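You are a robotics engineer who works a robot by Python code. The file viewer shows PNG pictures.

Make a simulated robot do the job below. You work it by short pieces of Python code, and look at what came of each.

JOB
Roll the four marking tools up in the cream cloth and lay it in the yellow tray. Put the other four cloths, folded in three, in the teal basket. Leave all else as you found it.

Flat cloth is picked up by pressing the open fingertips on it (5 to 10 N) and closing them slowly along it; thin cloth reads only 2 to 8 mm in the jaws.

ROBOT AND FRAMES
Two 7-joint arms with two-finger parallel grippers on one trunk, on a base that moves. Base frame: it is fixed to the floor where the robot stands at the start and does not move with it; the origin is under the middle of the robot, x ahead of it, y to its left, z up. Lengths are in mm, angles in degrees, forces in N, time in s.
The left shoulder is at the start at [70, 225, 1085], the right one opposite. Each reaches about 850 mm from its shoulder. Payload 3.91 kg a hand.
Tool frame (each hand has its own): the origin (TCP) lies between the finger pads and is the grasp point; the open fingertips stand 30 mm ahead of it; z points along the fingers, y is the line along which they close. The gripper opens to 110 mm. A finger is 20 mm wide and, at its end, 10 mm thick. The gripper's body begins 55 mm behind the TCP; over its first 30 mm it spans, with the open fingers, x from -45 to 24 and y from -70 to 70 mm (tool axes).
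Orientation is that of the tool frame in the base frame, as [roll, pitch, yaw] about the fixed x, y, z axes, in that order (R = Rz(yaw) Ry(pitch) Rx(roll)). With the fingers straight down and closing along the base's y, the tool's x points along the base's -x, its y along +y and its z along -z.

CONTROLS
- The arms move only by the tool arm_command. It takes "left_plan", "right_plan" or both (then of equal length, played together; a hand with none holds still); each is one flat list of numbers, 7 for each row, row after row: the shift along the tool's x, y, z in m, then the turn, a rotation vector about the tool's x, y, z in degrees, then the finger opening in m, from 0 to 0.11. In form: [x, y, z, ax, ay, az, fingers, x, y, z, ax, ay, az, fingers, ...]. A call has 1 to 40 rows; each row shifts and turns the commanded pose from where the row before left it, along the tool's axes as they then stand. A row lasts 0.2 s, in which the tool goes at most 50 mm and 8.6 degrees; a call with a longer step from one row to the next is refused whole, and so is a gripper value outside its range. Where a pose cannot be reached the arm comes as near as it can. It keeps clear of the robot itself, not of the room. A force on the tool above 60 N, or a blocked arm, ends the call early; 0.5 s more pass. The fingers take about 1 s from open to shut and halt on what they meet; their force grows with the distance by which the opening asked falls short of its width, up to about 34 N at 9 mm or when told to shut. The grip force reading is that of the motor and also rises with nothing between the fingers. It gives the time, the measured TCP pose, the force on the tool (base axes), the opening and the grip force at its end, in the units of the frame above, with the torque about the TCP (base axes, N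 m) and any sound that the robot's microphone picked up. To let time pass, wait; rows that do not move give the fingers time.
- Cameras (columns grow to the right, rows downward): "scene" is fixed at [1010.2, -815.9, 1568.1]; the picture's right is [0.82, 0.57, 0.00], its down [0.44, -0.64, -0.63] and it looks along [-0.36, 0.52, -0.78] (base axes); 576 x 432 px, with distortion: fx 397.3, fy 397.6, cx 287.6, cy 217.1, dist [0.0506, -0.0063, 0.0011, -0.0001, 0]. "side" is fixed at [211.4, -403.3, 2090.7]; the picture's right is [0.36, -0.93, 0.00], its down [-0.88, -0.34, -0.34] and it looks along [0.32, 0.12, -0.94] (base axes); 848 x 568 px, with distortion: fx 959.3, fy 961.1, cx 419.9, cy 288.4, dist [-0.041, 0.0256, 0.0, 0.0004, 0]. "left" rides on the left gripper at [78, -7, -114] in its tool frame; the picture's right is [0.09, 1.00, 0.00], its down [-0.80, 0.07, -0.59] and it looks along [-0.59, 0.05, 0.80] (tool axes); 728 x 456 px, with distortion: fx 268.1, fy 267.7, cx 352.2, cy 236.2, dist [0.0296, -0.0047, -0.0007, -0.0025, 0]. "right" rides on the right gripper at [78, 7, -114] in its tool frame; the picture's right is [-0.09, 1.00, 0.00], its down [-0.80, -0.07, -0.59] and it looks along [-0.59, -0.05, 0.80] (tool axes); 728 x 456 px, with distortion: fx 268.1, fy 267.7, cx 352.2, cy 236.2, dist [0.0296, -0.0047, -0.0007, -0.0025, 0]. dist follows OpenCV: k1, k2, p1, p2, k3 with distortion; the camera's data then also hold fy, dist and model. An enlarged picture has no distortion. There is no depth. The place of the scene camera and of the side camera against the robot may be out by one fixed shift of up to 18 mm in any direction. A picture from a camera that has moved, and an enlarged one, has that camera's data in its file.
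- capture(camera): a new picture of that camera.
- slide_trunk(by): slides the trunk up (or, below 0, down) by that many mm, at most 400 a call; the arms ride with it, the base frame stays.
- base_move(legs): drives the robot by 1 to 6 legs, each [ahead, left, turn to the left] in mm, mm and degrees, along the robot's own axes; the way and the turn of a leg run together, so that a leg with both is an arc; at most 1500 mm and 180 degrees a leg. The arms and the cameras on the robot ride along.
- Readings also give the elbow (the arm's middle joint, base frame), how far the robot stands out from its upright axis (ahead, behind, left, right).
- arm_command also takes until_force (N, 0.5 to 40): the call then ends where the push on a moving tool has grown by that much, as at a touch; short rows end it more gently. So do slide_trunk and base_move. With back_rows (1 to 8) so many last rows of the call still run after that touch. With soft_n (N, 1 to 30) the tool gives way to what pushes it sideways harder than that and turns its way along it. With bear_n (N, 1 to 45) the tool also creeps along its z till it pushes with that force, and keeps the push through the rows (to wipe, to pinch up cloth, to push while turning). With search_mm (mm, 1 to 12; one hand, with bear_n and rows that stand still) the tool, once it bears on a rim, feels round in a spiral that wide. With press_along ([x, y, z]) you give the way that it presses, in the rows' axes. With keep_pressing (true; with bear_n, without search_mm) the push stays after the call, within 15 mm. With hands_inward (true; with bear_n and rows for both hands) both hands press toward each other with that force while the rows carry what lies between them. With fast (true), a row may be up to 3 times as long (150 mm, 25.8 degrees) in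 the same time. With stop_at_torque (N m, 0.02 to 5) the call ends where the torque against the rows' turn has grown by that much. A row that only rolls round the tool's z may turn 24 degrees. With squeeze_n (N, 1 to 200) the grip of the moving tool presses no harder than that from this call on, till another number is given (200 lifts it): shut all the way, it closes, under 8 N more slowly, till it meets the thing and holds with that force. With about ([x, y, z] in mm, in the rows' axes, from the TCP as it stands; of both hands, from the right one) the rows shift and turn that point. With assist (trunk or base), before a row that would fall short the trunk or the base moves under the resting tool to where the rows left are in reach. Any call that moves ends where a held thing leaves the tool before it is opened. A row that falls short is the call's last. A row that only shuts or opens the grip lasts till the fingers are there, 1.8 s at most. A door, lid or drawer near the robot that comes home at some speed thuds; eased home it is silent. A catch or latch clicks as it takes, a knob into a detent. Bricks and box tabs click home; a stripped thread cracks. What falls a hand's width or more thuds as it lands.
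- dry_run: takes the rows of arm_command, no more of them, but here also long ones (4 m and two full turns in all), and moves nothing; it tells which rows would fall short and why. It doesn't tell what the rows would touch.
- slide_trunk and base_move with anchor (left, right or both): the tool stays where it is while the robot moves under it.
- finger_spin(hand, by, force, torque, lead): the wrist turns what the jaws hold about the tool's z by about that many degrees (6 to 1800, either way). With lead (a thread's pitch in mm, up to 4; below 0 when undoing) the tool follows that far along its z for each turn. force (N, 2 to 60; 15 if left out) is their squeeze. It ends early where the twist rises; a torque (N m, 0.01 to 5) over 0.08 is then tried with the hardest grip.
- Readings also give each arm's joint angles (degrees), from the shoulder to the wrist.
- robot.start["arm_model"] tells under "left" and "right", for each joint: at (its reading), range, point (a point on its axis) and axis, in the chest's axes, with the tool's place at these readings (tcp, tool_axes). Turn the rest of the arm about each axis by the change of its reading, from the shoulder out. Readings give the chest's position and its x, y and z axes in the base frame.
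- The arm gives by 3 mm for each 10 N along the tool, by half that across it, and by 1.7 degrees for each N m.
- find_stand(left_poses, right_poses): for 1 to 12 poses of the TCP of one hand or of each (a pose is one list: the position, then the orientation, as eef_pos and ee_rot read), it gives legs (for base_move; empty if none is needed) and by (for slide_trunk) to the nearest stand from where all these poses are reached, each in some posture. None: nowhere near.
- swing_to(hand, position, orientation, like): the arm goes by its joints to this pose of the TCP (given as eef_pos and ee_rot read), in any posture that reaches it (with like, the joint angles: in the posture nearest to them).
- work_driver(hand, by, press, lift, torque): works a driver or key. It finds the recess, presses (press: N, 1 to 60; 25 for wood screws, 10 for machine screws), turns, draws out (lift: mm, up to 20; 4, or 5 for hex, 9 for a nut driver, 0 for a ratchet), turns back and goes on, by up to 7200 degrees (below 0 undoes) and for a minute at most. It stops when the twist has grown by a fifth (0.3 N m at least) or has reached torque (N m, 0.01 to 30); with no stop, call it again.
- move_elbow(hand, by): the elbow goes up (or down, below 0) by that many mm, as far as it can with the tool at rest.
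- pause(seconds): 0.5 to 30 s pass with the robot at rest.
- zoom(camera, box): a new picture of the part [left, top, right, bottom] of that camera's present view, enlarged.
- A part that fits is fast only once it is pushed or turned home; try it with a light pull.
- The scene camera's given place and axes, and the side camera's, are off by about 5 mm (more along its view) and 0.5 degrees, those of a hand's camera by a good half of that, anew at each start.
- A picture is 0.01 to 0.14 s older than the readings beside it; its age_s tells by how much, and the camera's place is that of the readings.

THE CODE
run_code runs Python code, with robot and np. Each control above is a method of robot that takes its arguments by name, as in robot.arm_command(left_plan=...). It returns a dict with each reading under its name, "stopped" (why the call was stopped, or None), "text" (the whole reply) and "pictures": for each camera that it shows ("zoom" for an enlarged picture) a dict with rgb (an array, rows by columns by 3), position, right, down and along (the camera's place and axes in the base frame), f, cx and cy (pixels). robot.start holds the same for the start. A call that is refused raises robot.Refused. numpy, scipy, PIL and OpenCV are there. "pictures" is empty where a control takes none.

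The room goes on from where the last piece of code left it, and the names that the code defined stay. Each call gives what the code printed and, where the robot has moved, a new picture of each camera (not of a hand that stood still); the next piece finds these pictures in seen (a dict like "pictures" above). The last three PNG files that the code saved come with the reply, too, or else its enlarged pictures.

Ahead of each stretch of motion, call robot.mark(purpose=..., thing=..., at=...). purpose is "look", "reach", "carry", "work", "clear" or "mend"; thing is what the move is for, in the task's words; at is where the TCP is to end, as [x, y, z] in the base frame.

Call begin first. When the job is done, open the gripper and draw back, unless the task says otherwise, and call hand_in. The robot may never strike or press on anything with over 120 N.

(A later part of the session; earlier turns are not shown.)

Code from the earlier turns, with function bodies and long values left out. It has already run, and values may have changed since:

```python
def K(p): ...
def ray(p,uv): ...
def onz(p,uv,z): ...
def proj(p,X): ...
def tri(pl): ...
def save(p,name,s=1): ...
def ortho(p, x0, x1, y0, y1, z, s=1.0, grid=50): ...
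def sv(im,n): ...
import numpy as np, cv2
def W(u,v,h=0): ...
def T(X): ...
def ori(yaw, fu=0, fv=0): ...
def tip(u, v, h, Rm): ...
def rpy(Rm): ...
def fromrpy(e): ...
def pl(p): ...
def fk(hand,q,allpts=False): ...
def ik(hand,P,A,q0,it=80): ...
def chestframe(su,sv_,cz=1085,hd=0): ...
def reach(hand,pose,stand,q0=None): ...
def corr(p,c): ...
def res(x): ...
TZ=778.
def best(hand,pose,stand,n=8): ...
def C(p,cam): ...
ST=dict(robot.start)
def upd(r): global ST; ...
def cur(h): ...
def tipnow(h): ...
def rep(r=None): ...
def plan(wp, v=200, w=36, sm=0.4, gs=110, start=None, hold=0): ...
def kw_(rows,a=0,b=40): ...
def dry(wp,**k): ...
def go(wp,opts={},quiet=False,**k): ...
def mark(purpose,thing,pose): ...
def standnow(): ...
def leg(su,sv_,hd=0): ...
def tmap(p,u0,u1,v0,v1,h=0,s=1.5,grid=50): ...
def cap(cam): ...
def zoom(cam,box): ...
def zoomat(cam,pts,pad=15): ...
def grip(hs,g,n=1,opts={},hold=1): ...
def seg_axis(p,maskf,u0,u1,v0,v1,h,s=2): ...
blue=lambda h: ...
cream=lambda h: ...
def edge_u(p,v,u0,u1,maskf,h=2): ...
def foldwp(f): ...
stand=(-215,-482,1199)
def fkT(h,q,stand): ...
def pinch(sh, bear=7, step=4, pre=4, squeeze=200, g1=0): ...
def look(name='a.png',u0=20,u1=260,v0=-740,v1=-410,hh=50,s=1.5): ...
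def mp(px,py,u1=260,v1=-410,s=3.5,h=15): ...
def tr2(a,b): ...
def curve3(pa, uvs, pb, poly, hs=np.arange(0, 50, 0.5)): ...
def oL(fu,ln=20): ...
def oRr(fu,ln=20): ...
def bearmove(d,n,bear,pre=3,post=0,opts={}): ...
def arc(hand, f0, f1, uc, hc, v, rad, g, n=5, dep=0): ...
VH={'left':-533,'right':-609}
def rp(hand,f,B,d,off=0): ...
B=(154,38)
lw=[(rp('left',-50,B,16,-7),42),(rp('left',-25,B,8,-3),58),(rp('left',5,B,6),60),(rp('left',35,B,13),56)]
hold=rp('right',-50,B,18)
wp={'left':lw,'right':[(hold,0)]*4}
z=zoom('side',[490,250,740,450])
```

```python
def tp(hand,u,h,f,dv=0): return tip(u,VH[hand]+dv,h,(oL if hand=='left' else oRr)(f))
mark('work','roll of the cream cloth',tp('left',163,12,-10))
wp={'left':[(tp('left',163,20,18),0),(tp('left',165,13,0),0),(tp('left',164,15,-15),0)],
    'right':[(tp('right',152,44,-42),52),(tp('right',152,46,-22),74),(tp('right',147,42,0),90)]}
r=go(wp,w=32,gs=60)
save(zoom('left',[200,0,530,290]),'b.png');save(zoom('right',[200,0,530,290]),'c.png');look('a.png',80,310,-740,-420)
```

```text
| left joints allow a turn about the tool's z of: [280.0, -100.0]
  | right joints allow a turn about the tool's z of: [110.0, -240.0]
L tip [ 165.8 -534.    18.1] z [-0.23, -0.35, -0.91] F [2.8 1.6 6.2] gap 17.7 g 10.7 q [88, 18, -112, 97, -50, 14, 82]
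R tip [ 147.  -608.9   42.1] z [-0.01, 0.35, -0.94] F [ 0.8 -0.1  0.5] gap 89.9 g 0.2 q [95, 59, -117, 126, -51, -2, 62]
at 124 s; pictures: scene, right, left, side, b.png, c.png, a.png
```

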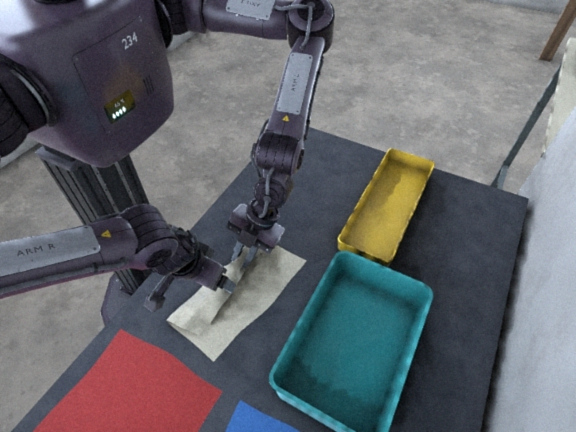

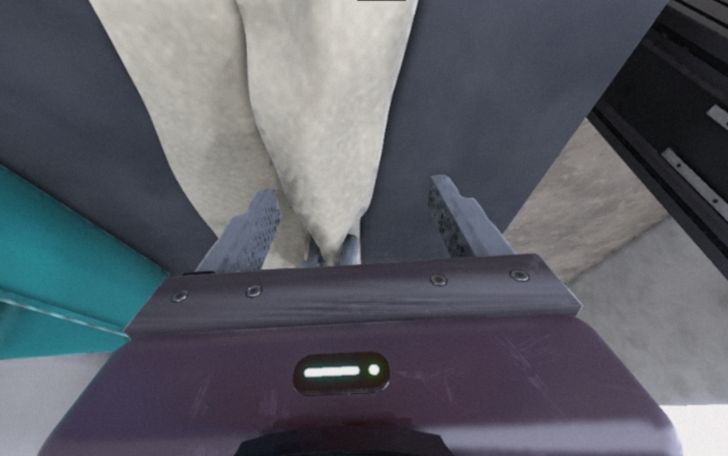

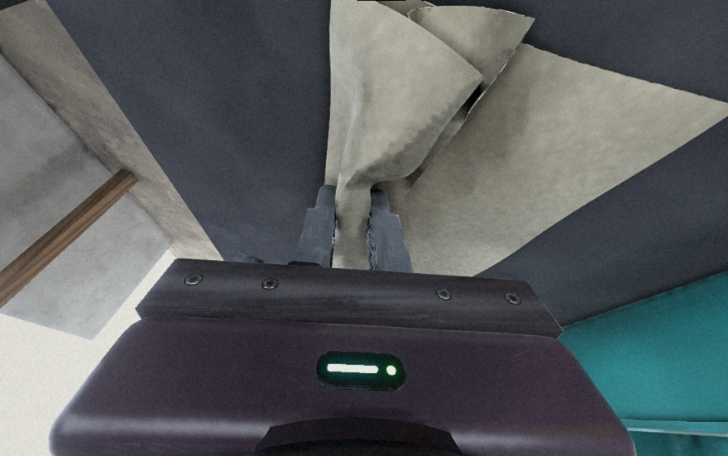

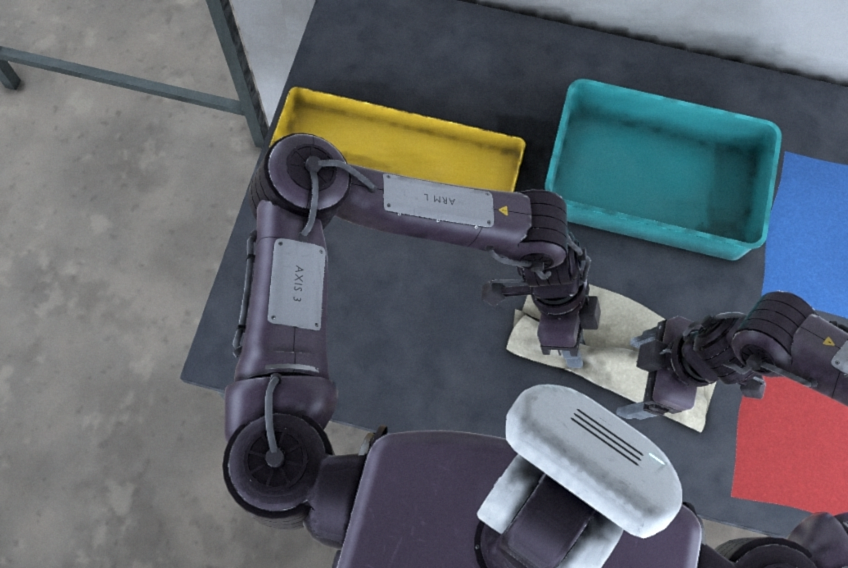

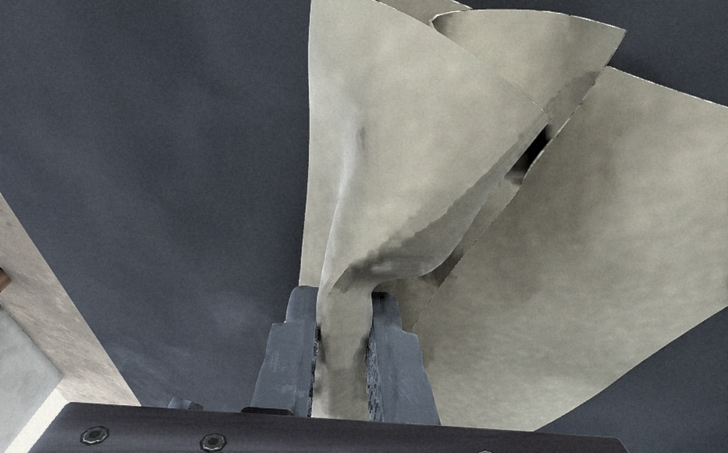

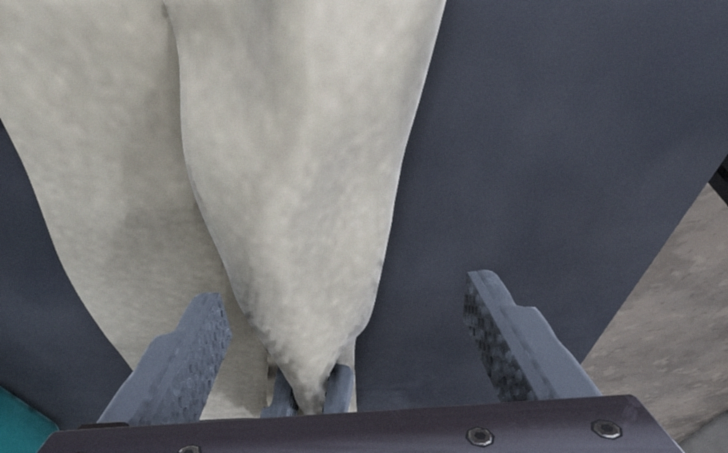

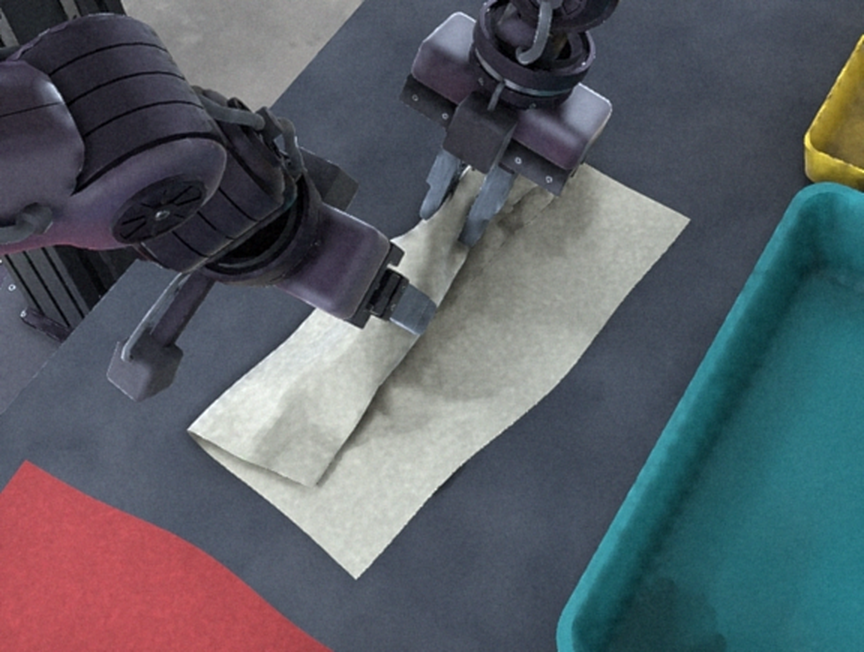

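```python
mark('work','roll of the cream cloth',tp('left',160,9.5,0))
wp={'left':[(tp('left',164,26,-10),30),(tp('left',161,30,0),72),(tp('left',160,9.5,0),72,50)],
    'right':[(tp('right',152,38,0),88),(tp('right',157,32,0),86),(tp('right',157,9.3,0),86,50)]}
r=go(wp,w=32,gs=70)
r=grip(['left','right'],0,opts=dict(squeeze_n=9),hold=1);rep(r)
save(zoom('left',[200,0,530,290]),'b.png');save(zoom('right',[200,0,530,290]),'c.png');look('a.png',80,310,-740,-420)
```

```text
| left joints allow a turn about the tool's z of: [270.0, -100.0]
  | right joints allow a turn about the tool's z of: [110.0, -240.0]
L tip [ 158.3 -532.8    7. ] z [-0.01, -0.34, -0.94] F [1.  2.9 2. ] gap 71.9 g 0.1 q [90, 19, -115, 107, -46, -6, 84]
R tip [ 157.7 -609.2    9.5] z [0.0, 0.34, -0.94] F [ 0.1 -0.2  0.7] gap 87.0 g 0.0 q [90, 56, -118, 121, -48, -4, 60]
  | left joints allow a turn about the tool's z of: [270.0, -100.0]
  | right joints allow a turn about the tool's z of: [110.0, -240.0]
L tip [ 154.9 -532.4    7.4] z [-0.01, -0.33, -0.94] F [-3.7  2.7  4.4] gap 22.3 g 8.8 q [89, 19, -115, 107, -46, -6, 84]
R tip [ 153.5 -609.     9.7] z [0.0, 0.34, -0.94] F [-5.3  0.7  0.6] gap 20.3 g 7.3 q [90, 56, -118, 121, -48, -4, 59]
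at 133 s; pictures: scene, right, left, side, b.png, c.png, a.png
```

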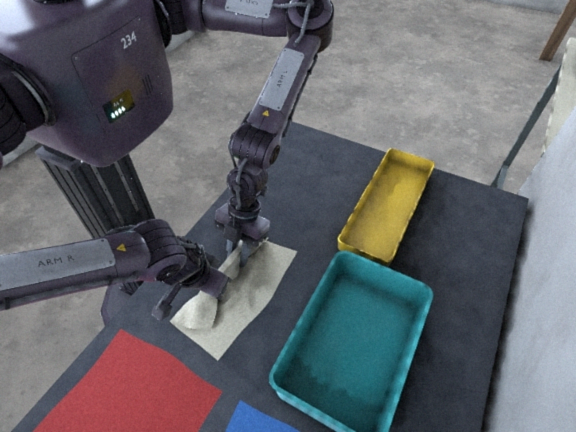

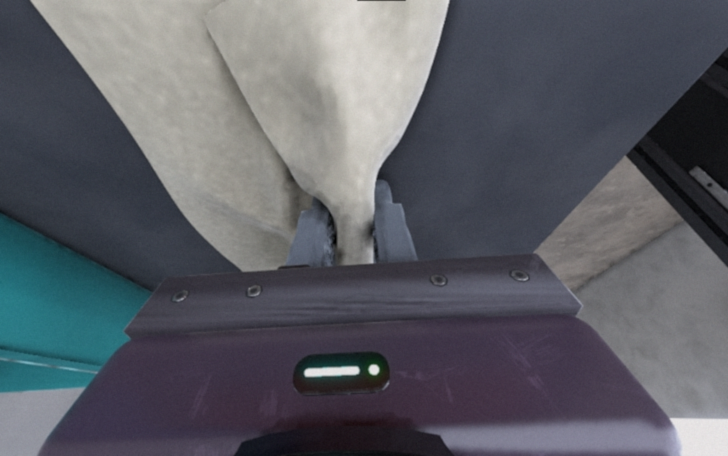

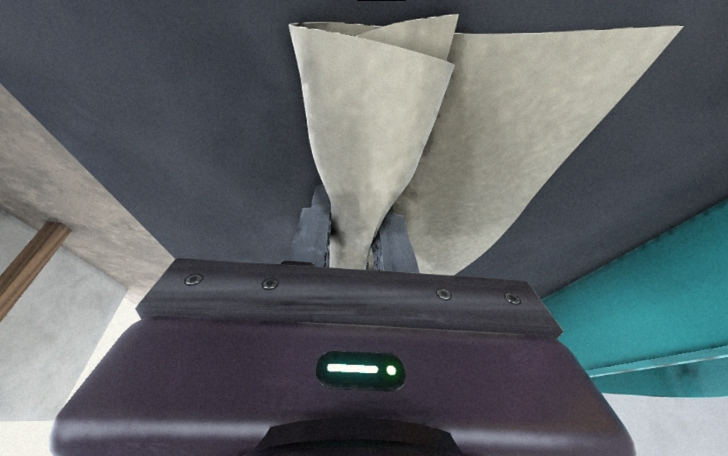

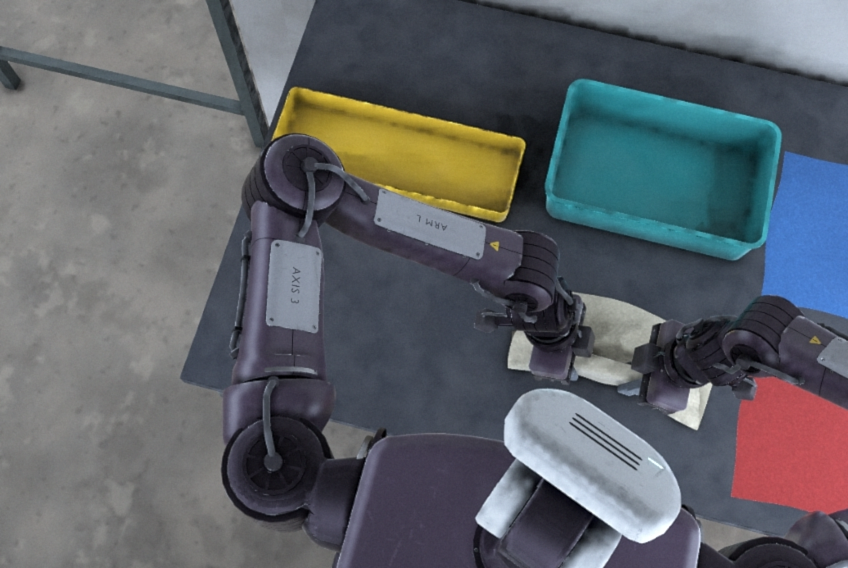

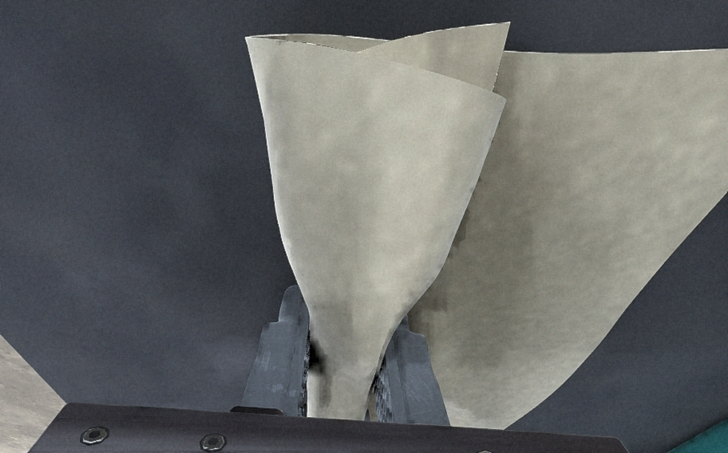

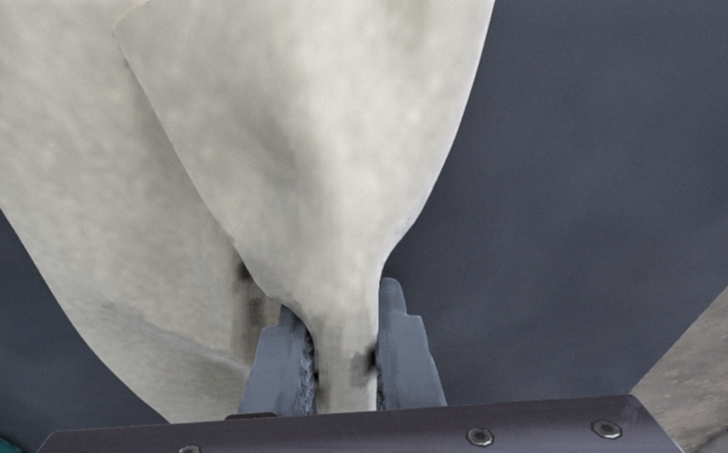

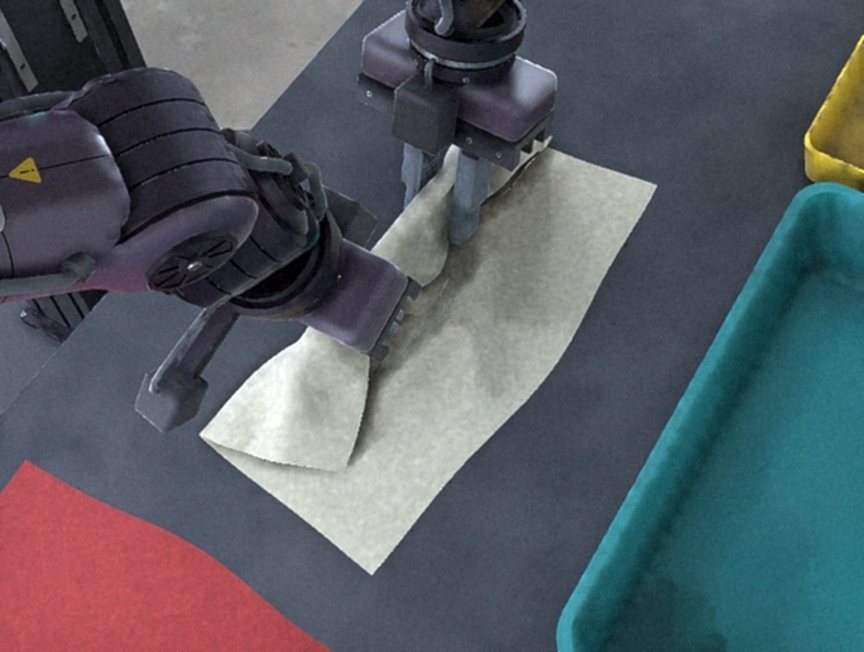

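```python
mark('work','roll of the cream cloth',tp('left',158,26,-50))
wp={'left':[(tp('left',155,11,-3),0)]+arc('left',-3,-50,172,11.5,-533,18,0),'right':[(tp('right',155,11.5,-3),0)]+arc('right',-3,-50,172,11.5,-609,18,0)}
r=go(wp,w=30)
save(zoom('left',[200,0,530,290]),'b.png');save(zoom('right',[200,0,530,290]),'c.png')
save(zoom('side',[480,250,750,460]),'a.png')
```

```text
| left joints allow a turn about the tool's z of: [290.0, -120.0]
  | right joints allow a turn about the tool's z of: [130.0, -240.0]
L tip [ 164.5 -532.8   23.8] z [-0.71, -0.35, -0.61] F [1.1 5.9 0. ] gap 17.7 g 5.8 q [84, 0, -122, 58, -62, 63, 70]
R tip [ 165.1 -609.1   24.6] z [-0.72, 0.34, -0.6] F [-1.3 -0.2 -1.7] gap 17.7 g 9.8 q [88, 22, -127, 69, -74, 61, 47]
at 136 s; pictures: scene, right, left, side, b.png, c.png, a.png
```

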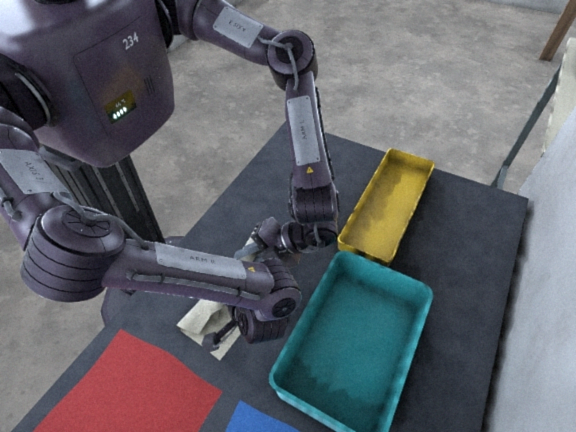

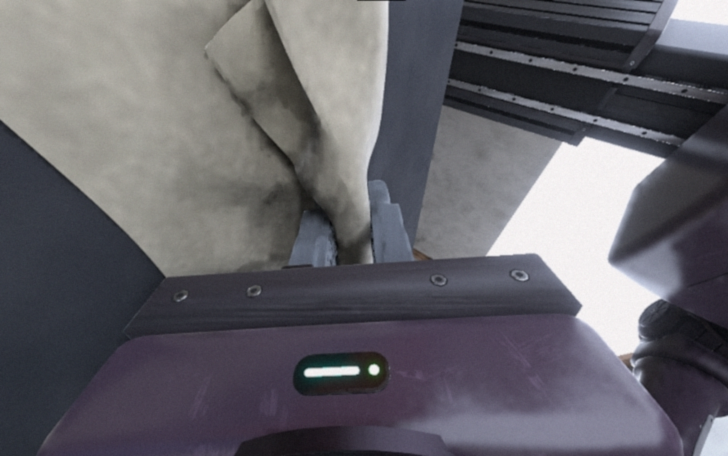

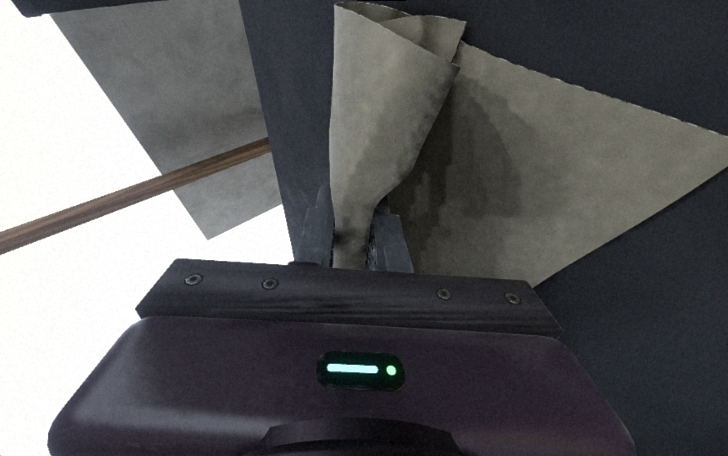

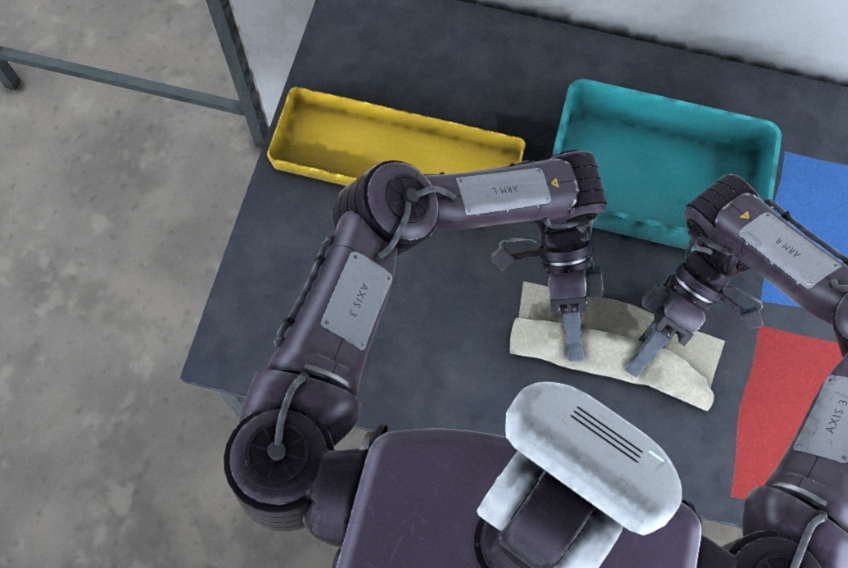

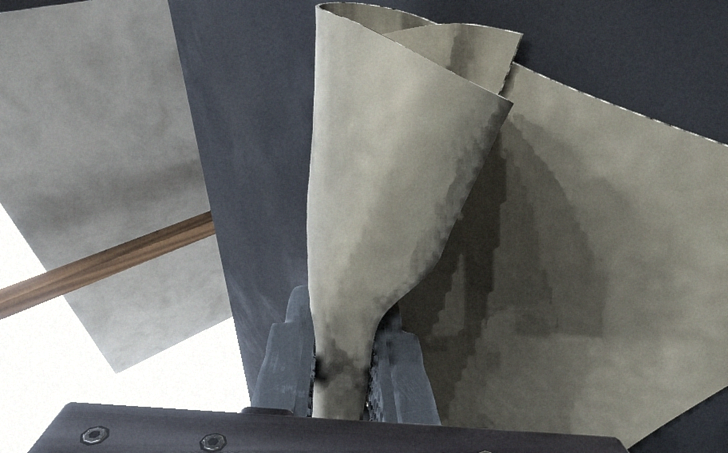

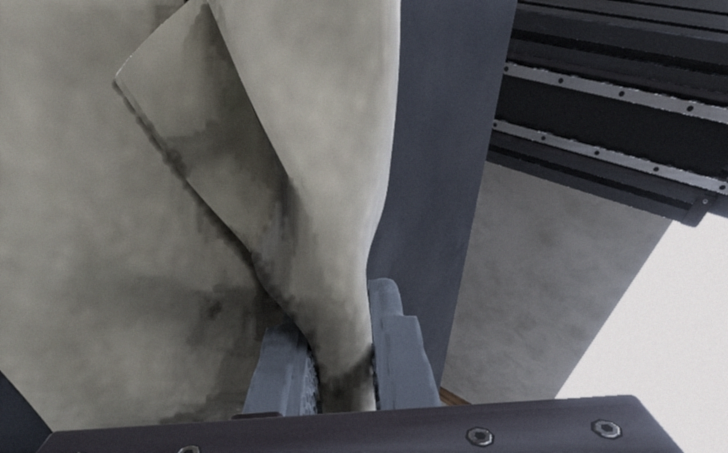

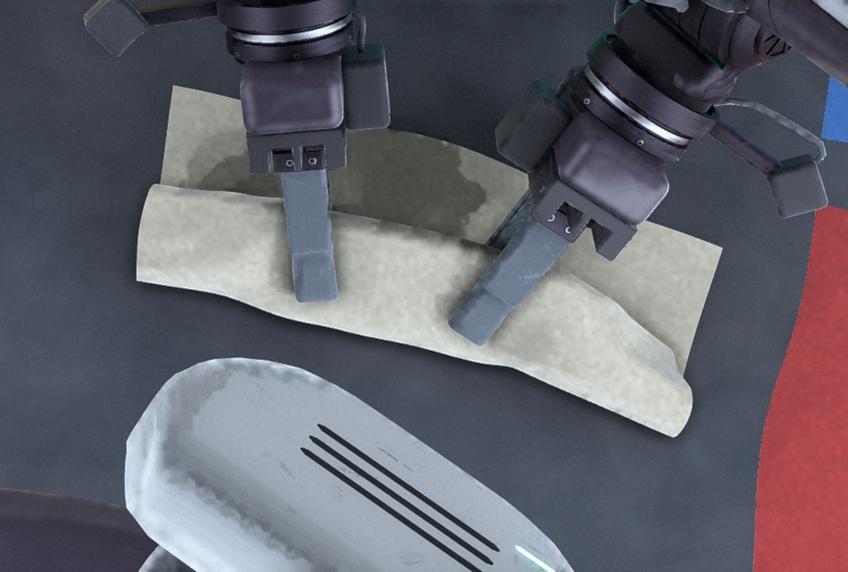

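```python
mark('work','roll of the cream cloth',tp('left',178,10,0))
wp={h:[(tp(h,168,30,-42),44),(tp(h,172,29,-22),72),(tp(h,177,20,-5),84),(tp(h,177,10,0),84,50)] for h in('left','right')}
r=go(wp,w=32,gs=70)
save(zoom('left',[200,0,530,290]),'b.png');save(zoom('right',[200,0,530,290]),'c.png');look('a.png',80,310,-740,-420)
```

```text
| left joints allow a turn about the tool's z of: [270.0, -100.0]
  | right joints allow a turn about the tool's z of: [120.0, -240.0]
L tip [ 176.9 -533.1   10.1] z [-0.01, -0.35, -0.94] F [ 0.6  2.1 -1. ] gap 84.4 g 0.0 q [90, 19, -115, 105, -46, -3, 82]
R tip [ 176.6 -609.1   10.6] z [0.0, 0.35, -0.94] F [1.  1.7 1. ] gap 84.4 g 0.0 q [91, 55, -118, 118, -48, -2, 58]
at 139 s; pictures: scene, right, left, side, b.png, c.png, a.png
```

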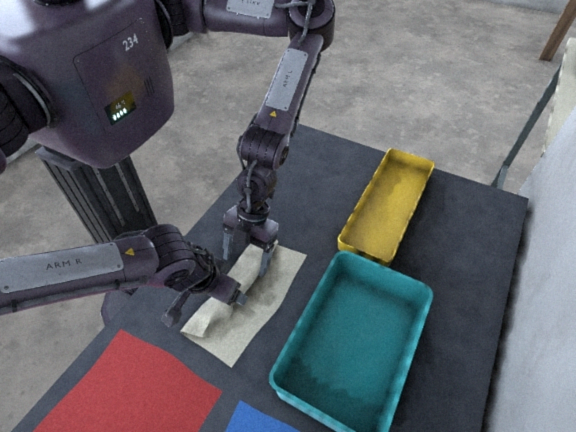

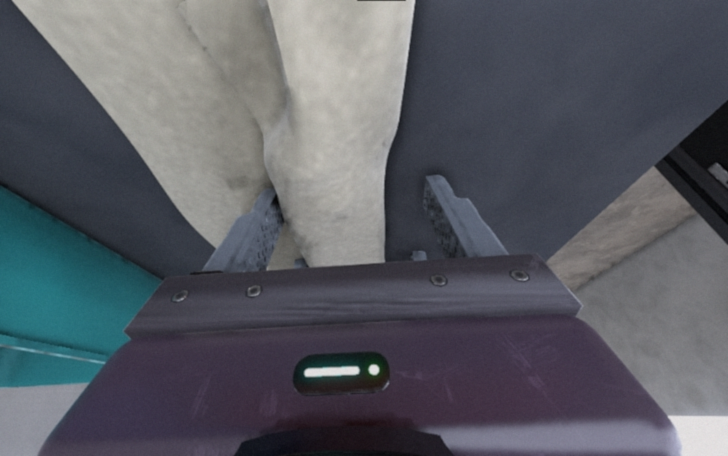

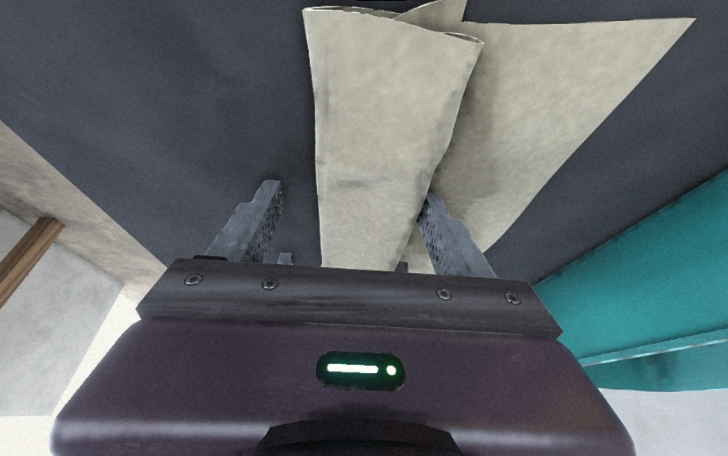

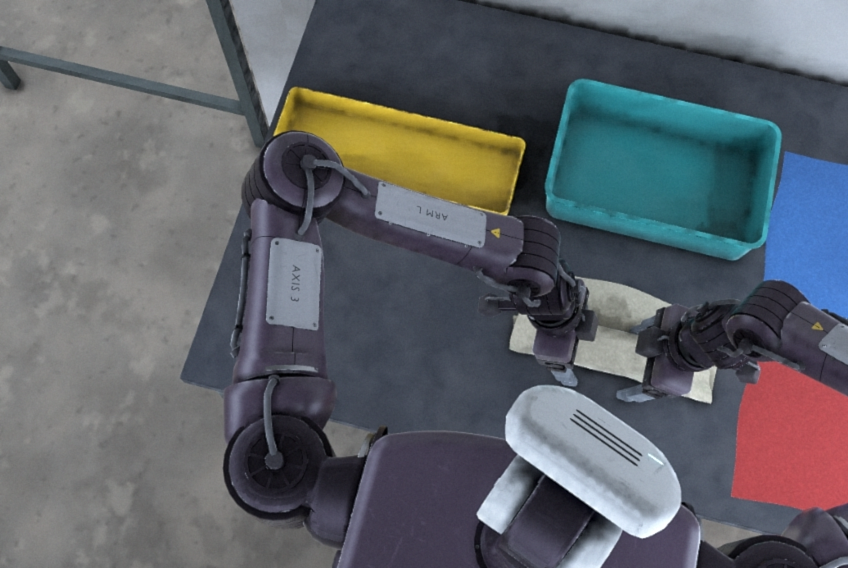

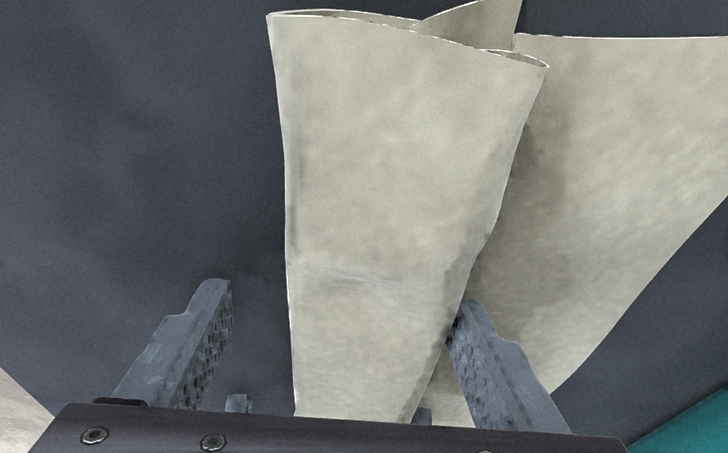

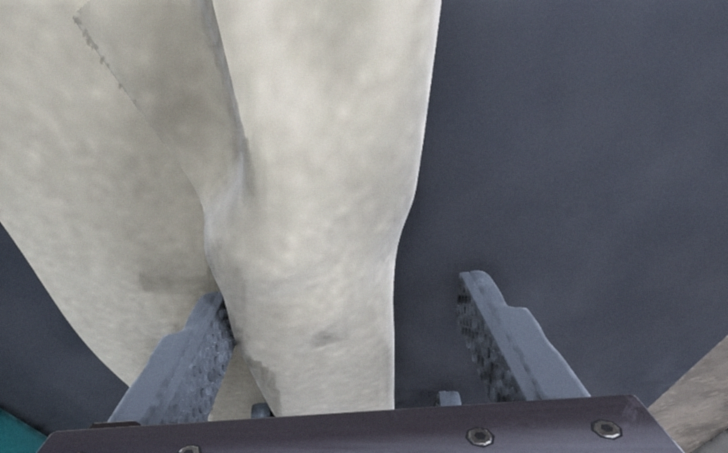

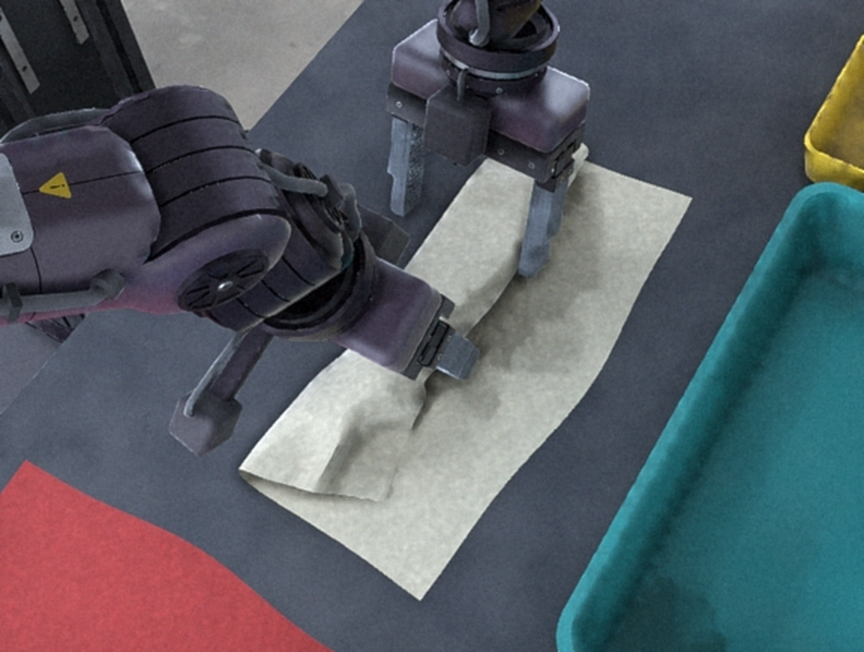

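```python
zc=look('a.png',80,310,-740,-420)
print(T(onz(zc,[(691/1.5,198/1.5),(421/1.5,600/1.5),(240/1.5,468/1.5),(385/1.5,499/1.5)],TZ+2)))
print(T(onz(cap('left'),[(695,18),(305,8),(484,41)],TZ+2)))
sv(tmap(zc,100,330,-760,-400,2,2.5,20),'b.png')
for ps,h in[(tip(272,-470,3,ori(-180,-15)),'left'),(tip(262,-700,3,ori(180,-15)),'right'),(tip(250,-470,150,ori(-180,10)),'left'),(tip(250,-700,150,ori(180,10)),'right'),(tip(40,-470,20,ori(-180,30)),'left'),(tip(40,-700,20,ori(180,30)),'right')]:
    b=best(h,ps,stand);print(h,None if b is None else (round(b[0]),b[1].round(0)))
```

```text
[[ 287.6 -436.5    2. ]
 [ 276.4 -737.6    2. ]
 [ 143.8 -724.5    2. ]
 [ 227.3 -700.1    2. ]]
[[ 283.5 -438.7    2. ]
 [ 151.7 -446.8    2. ]
 [ 217.  -450.5    2. ]]
left (10, array([  97.,   -6., -137.,   63.,  -52.,   41.,  -16.]))
right (10, array([ 100.,   25., -137.,   79.,  -59.,   29.,  -37.]))
left (24, array([ 122.,    8., -123.,  104.,  -56.,   15.,    3.]))
right (18, array([ 124.,   47., -129.,  117.,  -64.,    6.,  -25.]))
left (13, array([  19.,   30.,  -81.,  131.,  -33., -102.,  -65.]))
right None
at 139 s; pictures: a.png, b.png
```

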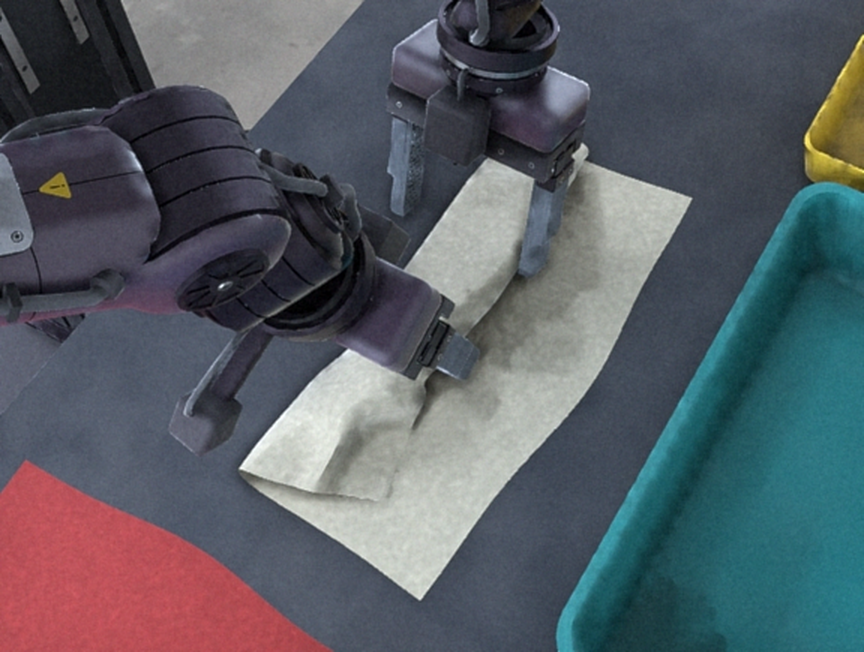

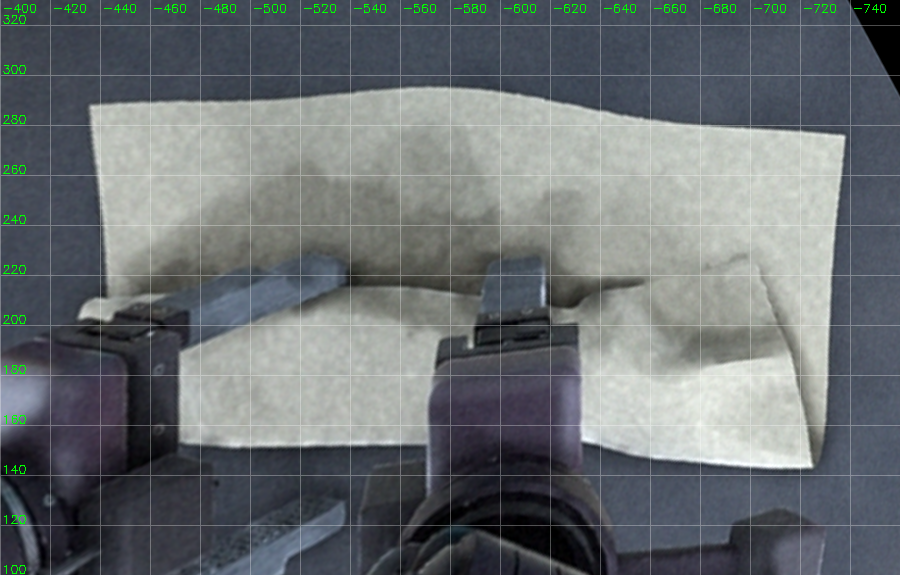

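```python
fL=ori(-180,-10);fR=ori(180,-10)
wp={'left':[(tp('left',177,48,0),84,90),(tip(235,-490,55,ori(-135,-5,-8)),60),(tip(275,-477,35,fL),50),(tip(275,-477,7.5,fL),50,60)],
    'right':[(tp('right',177,48,0),84,90),(tip(230,-675,55,ori(135,-5,8)),60),(tip(265,-699,35,fR),50),(tip(265,-699,7.5,fR),50,60)]}
dry(wp,w=40)
mark('reach','far edge of the cream cloth',tip(275,-477,4,fL))
r=go(wp,w=40)
```

```text
dry 18 rows: every row is in reach
  | left joints allow a turn about the tool's z of: [170.0, -200.0]
  | right joints allow a turn about the tool's z of: [220.0, -140.0]
L tip [ 275.2 -477.1    7.5] z [-0.17, 0.0, -0.98] F [0.3 2.5 0.4] gap 51.3 g 0.0 q [97, -2, -128, 70, -58, 29, -16]
R tip [ 265.5 -698.5    7.8] z [-0.18, -0.01, -0.98] F [-0.4  1.2 -0.9] gap 51.3 g 0.1 q [98, 34, -126, 87, -65, 16, -37]
at 143 s; pictures: scene, right, left, side
```

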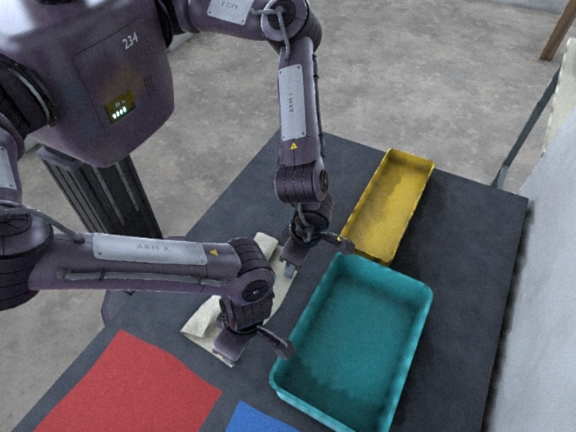

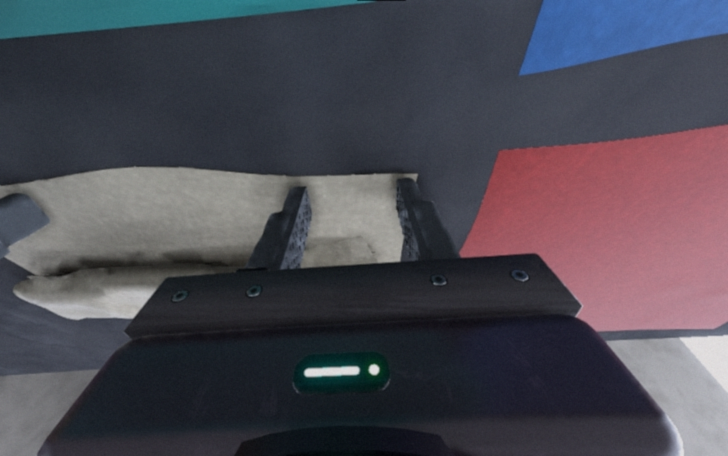

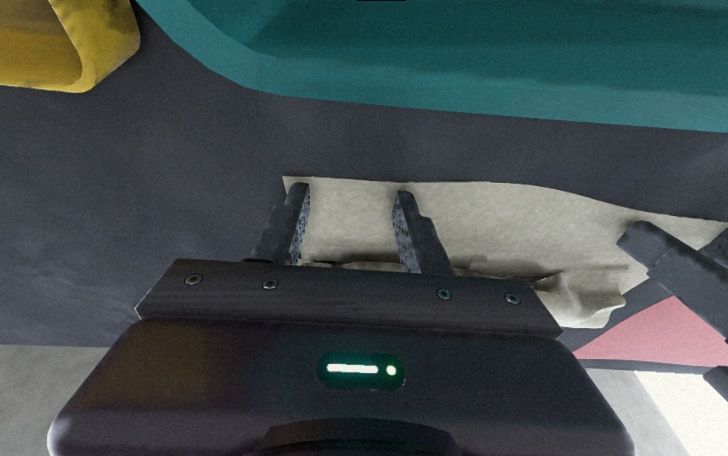

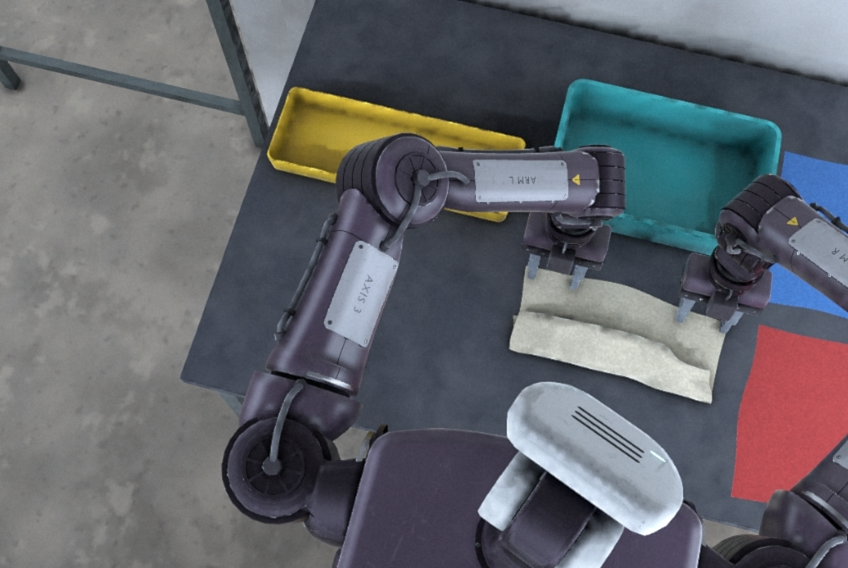

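```python
mark('work','far edge of the cream cloth',tip(275,-498,4,fL))
r=pinch({'left':(0,-12),'right':(0,12)},bear=6,step=6.5,pre=4,g1=24)
save(zoom('left',[230,110,480,280]),'b.png');save(zoom('right',[230,110,480,280]),'c.png')
```

```text
| left joints allow a turn about the tool's z of: [170.0, -200.0]
  | right joints allow a turn about the tool's z of: [210.0, -140.0]
L tip [ 274.6 -489.4    5. ] z [-0.17, -0.0, -0.99] F [0.9 3.6 6.6] gap 23.8 g 1.4 q [96, -4, -128, 68, -58, 29, -16]
R tip [ 265.3 -686.9    5.2] z [-0.17, -0.0, -0.99] F [-0.6  0.7  5.1] gap 23.5 g 0.6 q [98, 33, -125, 87, -65, 16, -36]
at 145 s; pictures: scene, right, left, side, b.png, c.png
```

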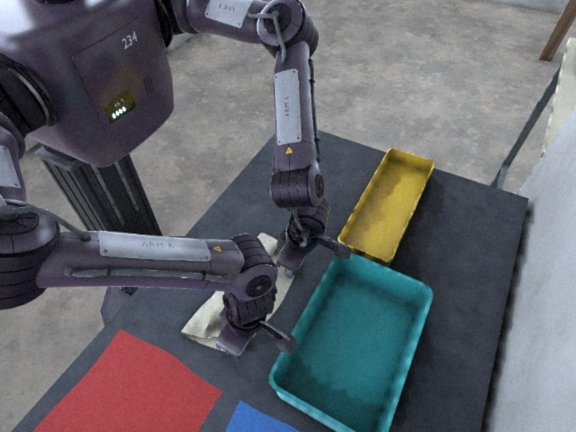

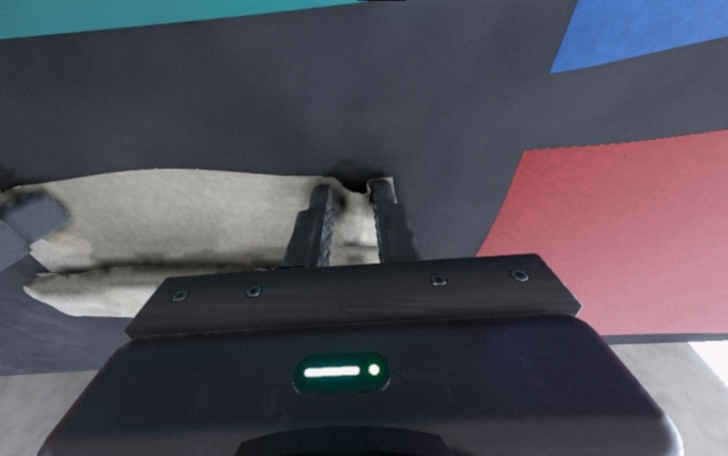

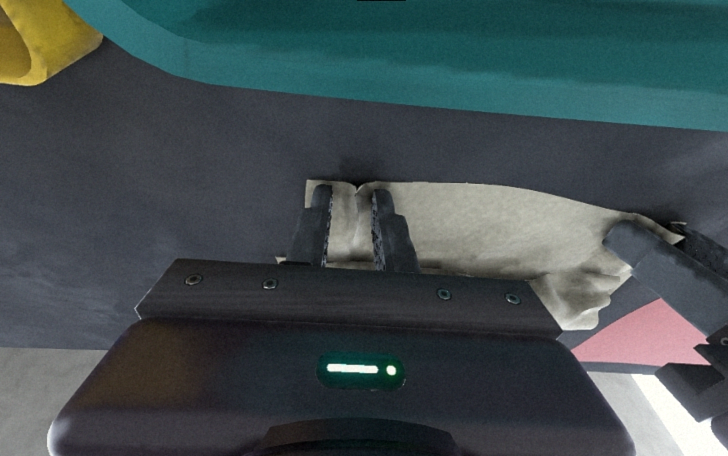

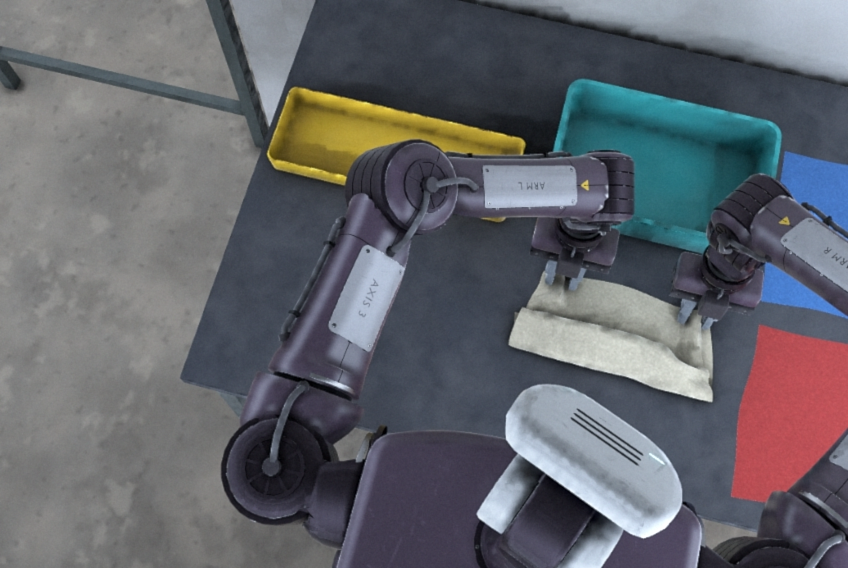

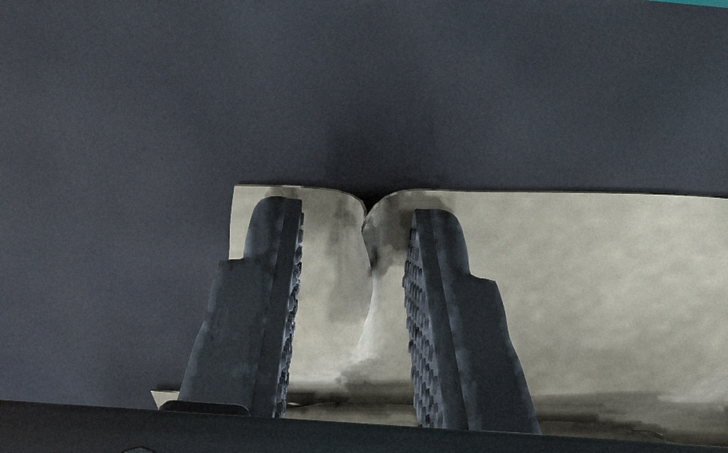

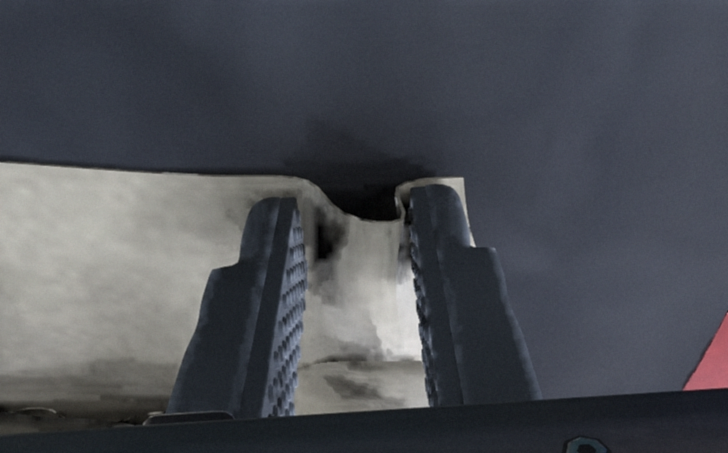

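```python
r=pinch({'left':(0,-9),'right':(0,9)},bear=5.5,step=8,pre=1,g1=0)
mark('work','tail of the cream cloth',tip(262,-498,85,ori(-180,0)))
wp={'left':[(tip(274,-498,20,ori(-180,-8)),0),(tip(264,-498,55,ori(-180,-4)),0),(tip(256,-498,88,ori(-180,0)),0)],
    'right':[(tip(266,-678,20,ori(180,-8)),0),(tip(259,-678,55,ori(180,-4)),0),(tip(254,-678,88,ori(180,0)),0)]}
r=go(wp,v=50)
look('a.png',80,310,-740,-420,100);save(zoom('side',[480,230,750,440]),'b.png')
```

```text
| left joints allow a turn about the tool's z of: [170.0, -200.0]
  | right joints allow a turn about the tool's z of: [210.0, -140.0]
L tip [ 274.4 -497.9    5. ] z [-0.17, 0.0, -0.99] F [-0.3  4.2  4.6] gap 2.0 g 34.0 q [96, -6, -128, 66, -59, 30, -16]
R tip [ 265.1 -677.9    5.2] z [-0.17, -0.0, -0.99] F [-0.2  0.1  5. ] gap 11.0 g 31.7 q [97, 32, -125, 87, -65, 15, -35]
  | left joints allow a turn about the tool's z of: [190.0, -180.0]
  | right joints allow a turn about the tool's z of: [200.0, -150.0]
L tip [ 255.8 -497.8   85.8] z [-0.0, 0.0, -1.0] F [ 0.5  2.9 -2.1] gap 2.0 g 33.6 q [108, 3, -119, 89, -62, 18, -5]
R tip [ 253.8 -677.4   85.3] z [-0.01, -0.0, -1.0] F [-1.1  0.6 -0.9] gap 11.0 g 32.0 q [108, 42, -120, 106, -70, 8, -28]
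at 150 s; pictures: scene, right, left, side, a.png, b.png
```

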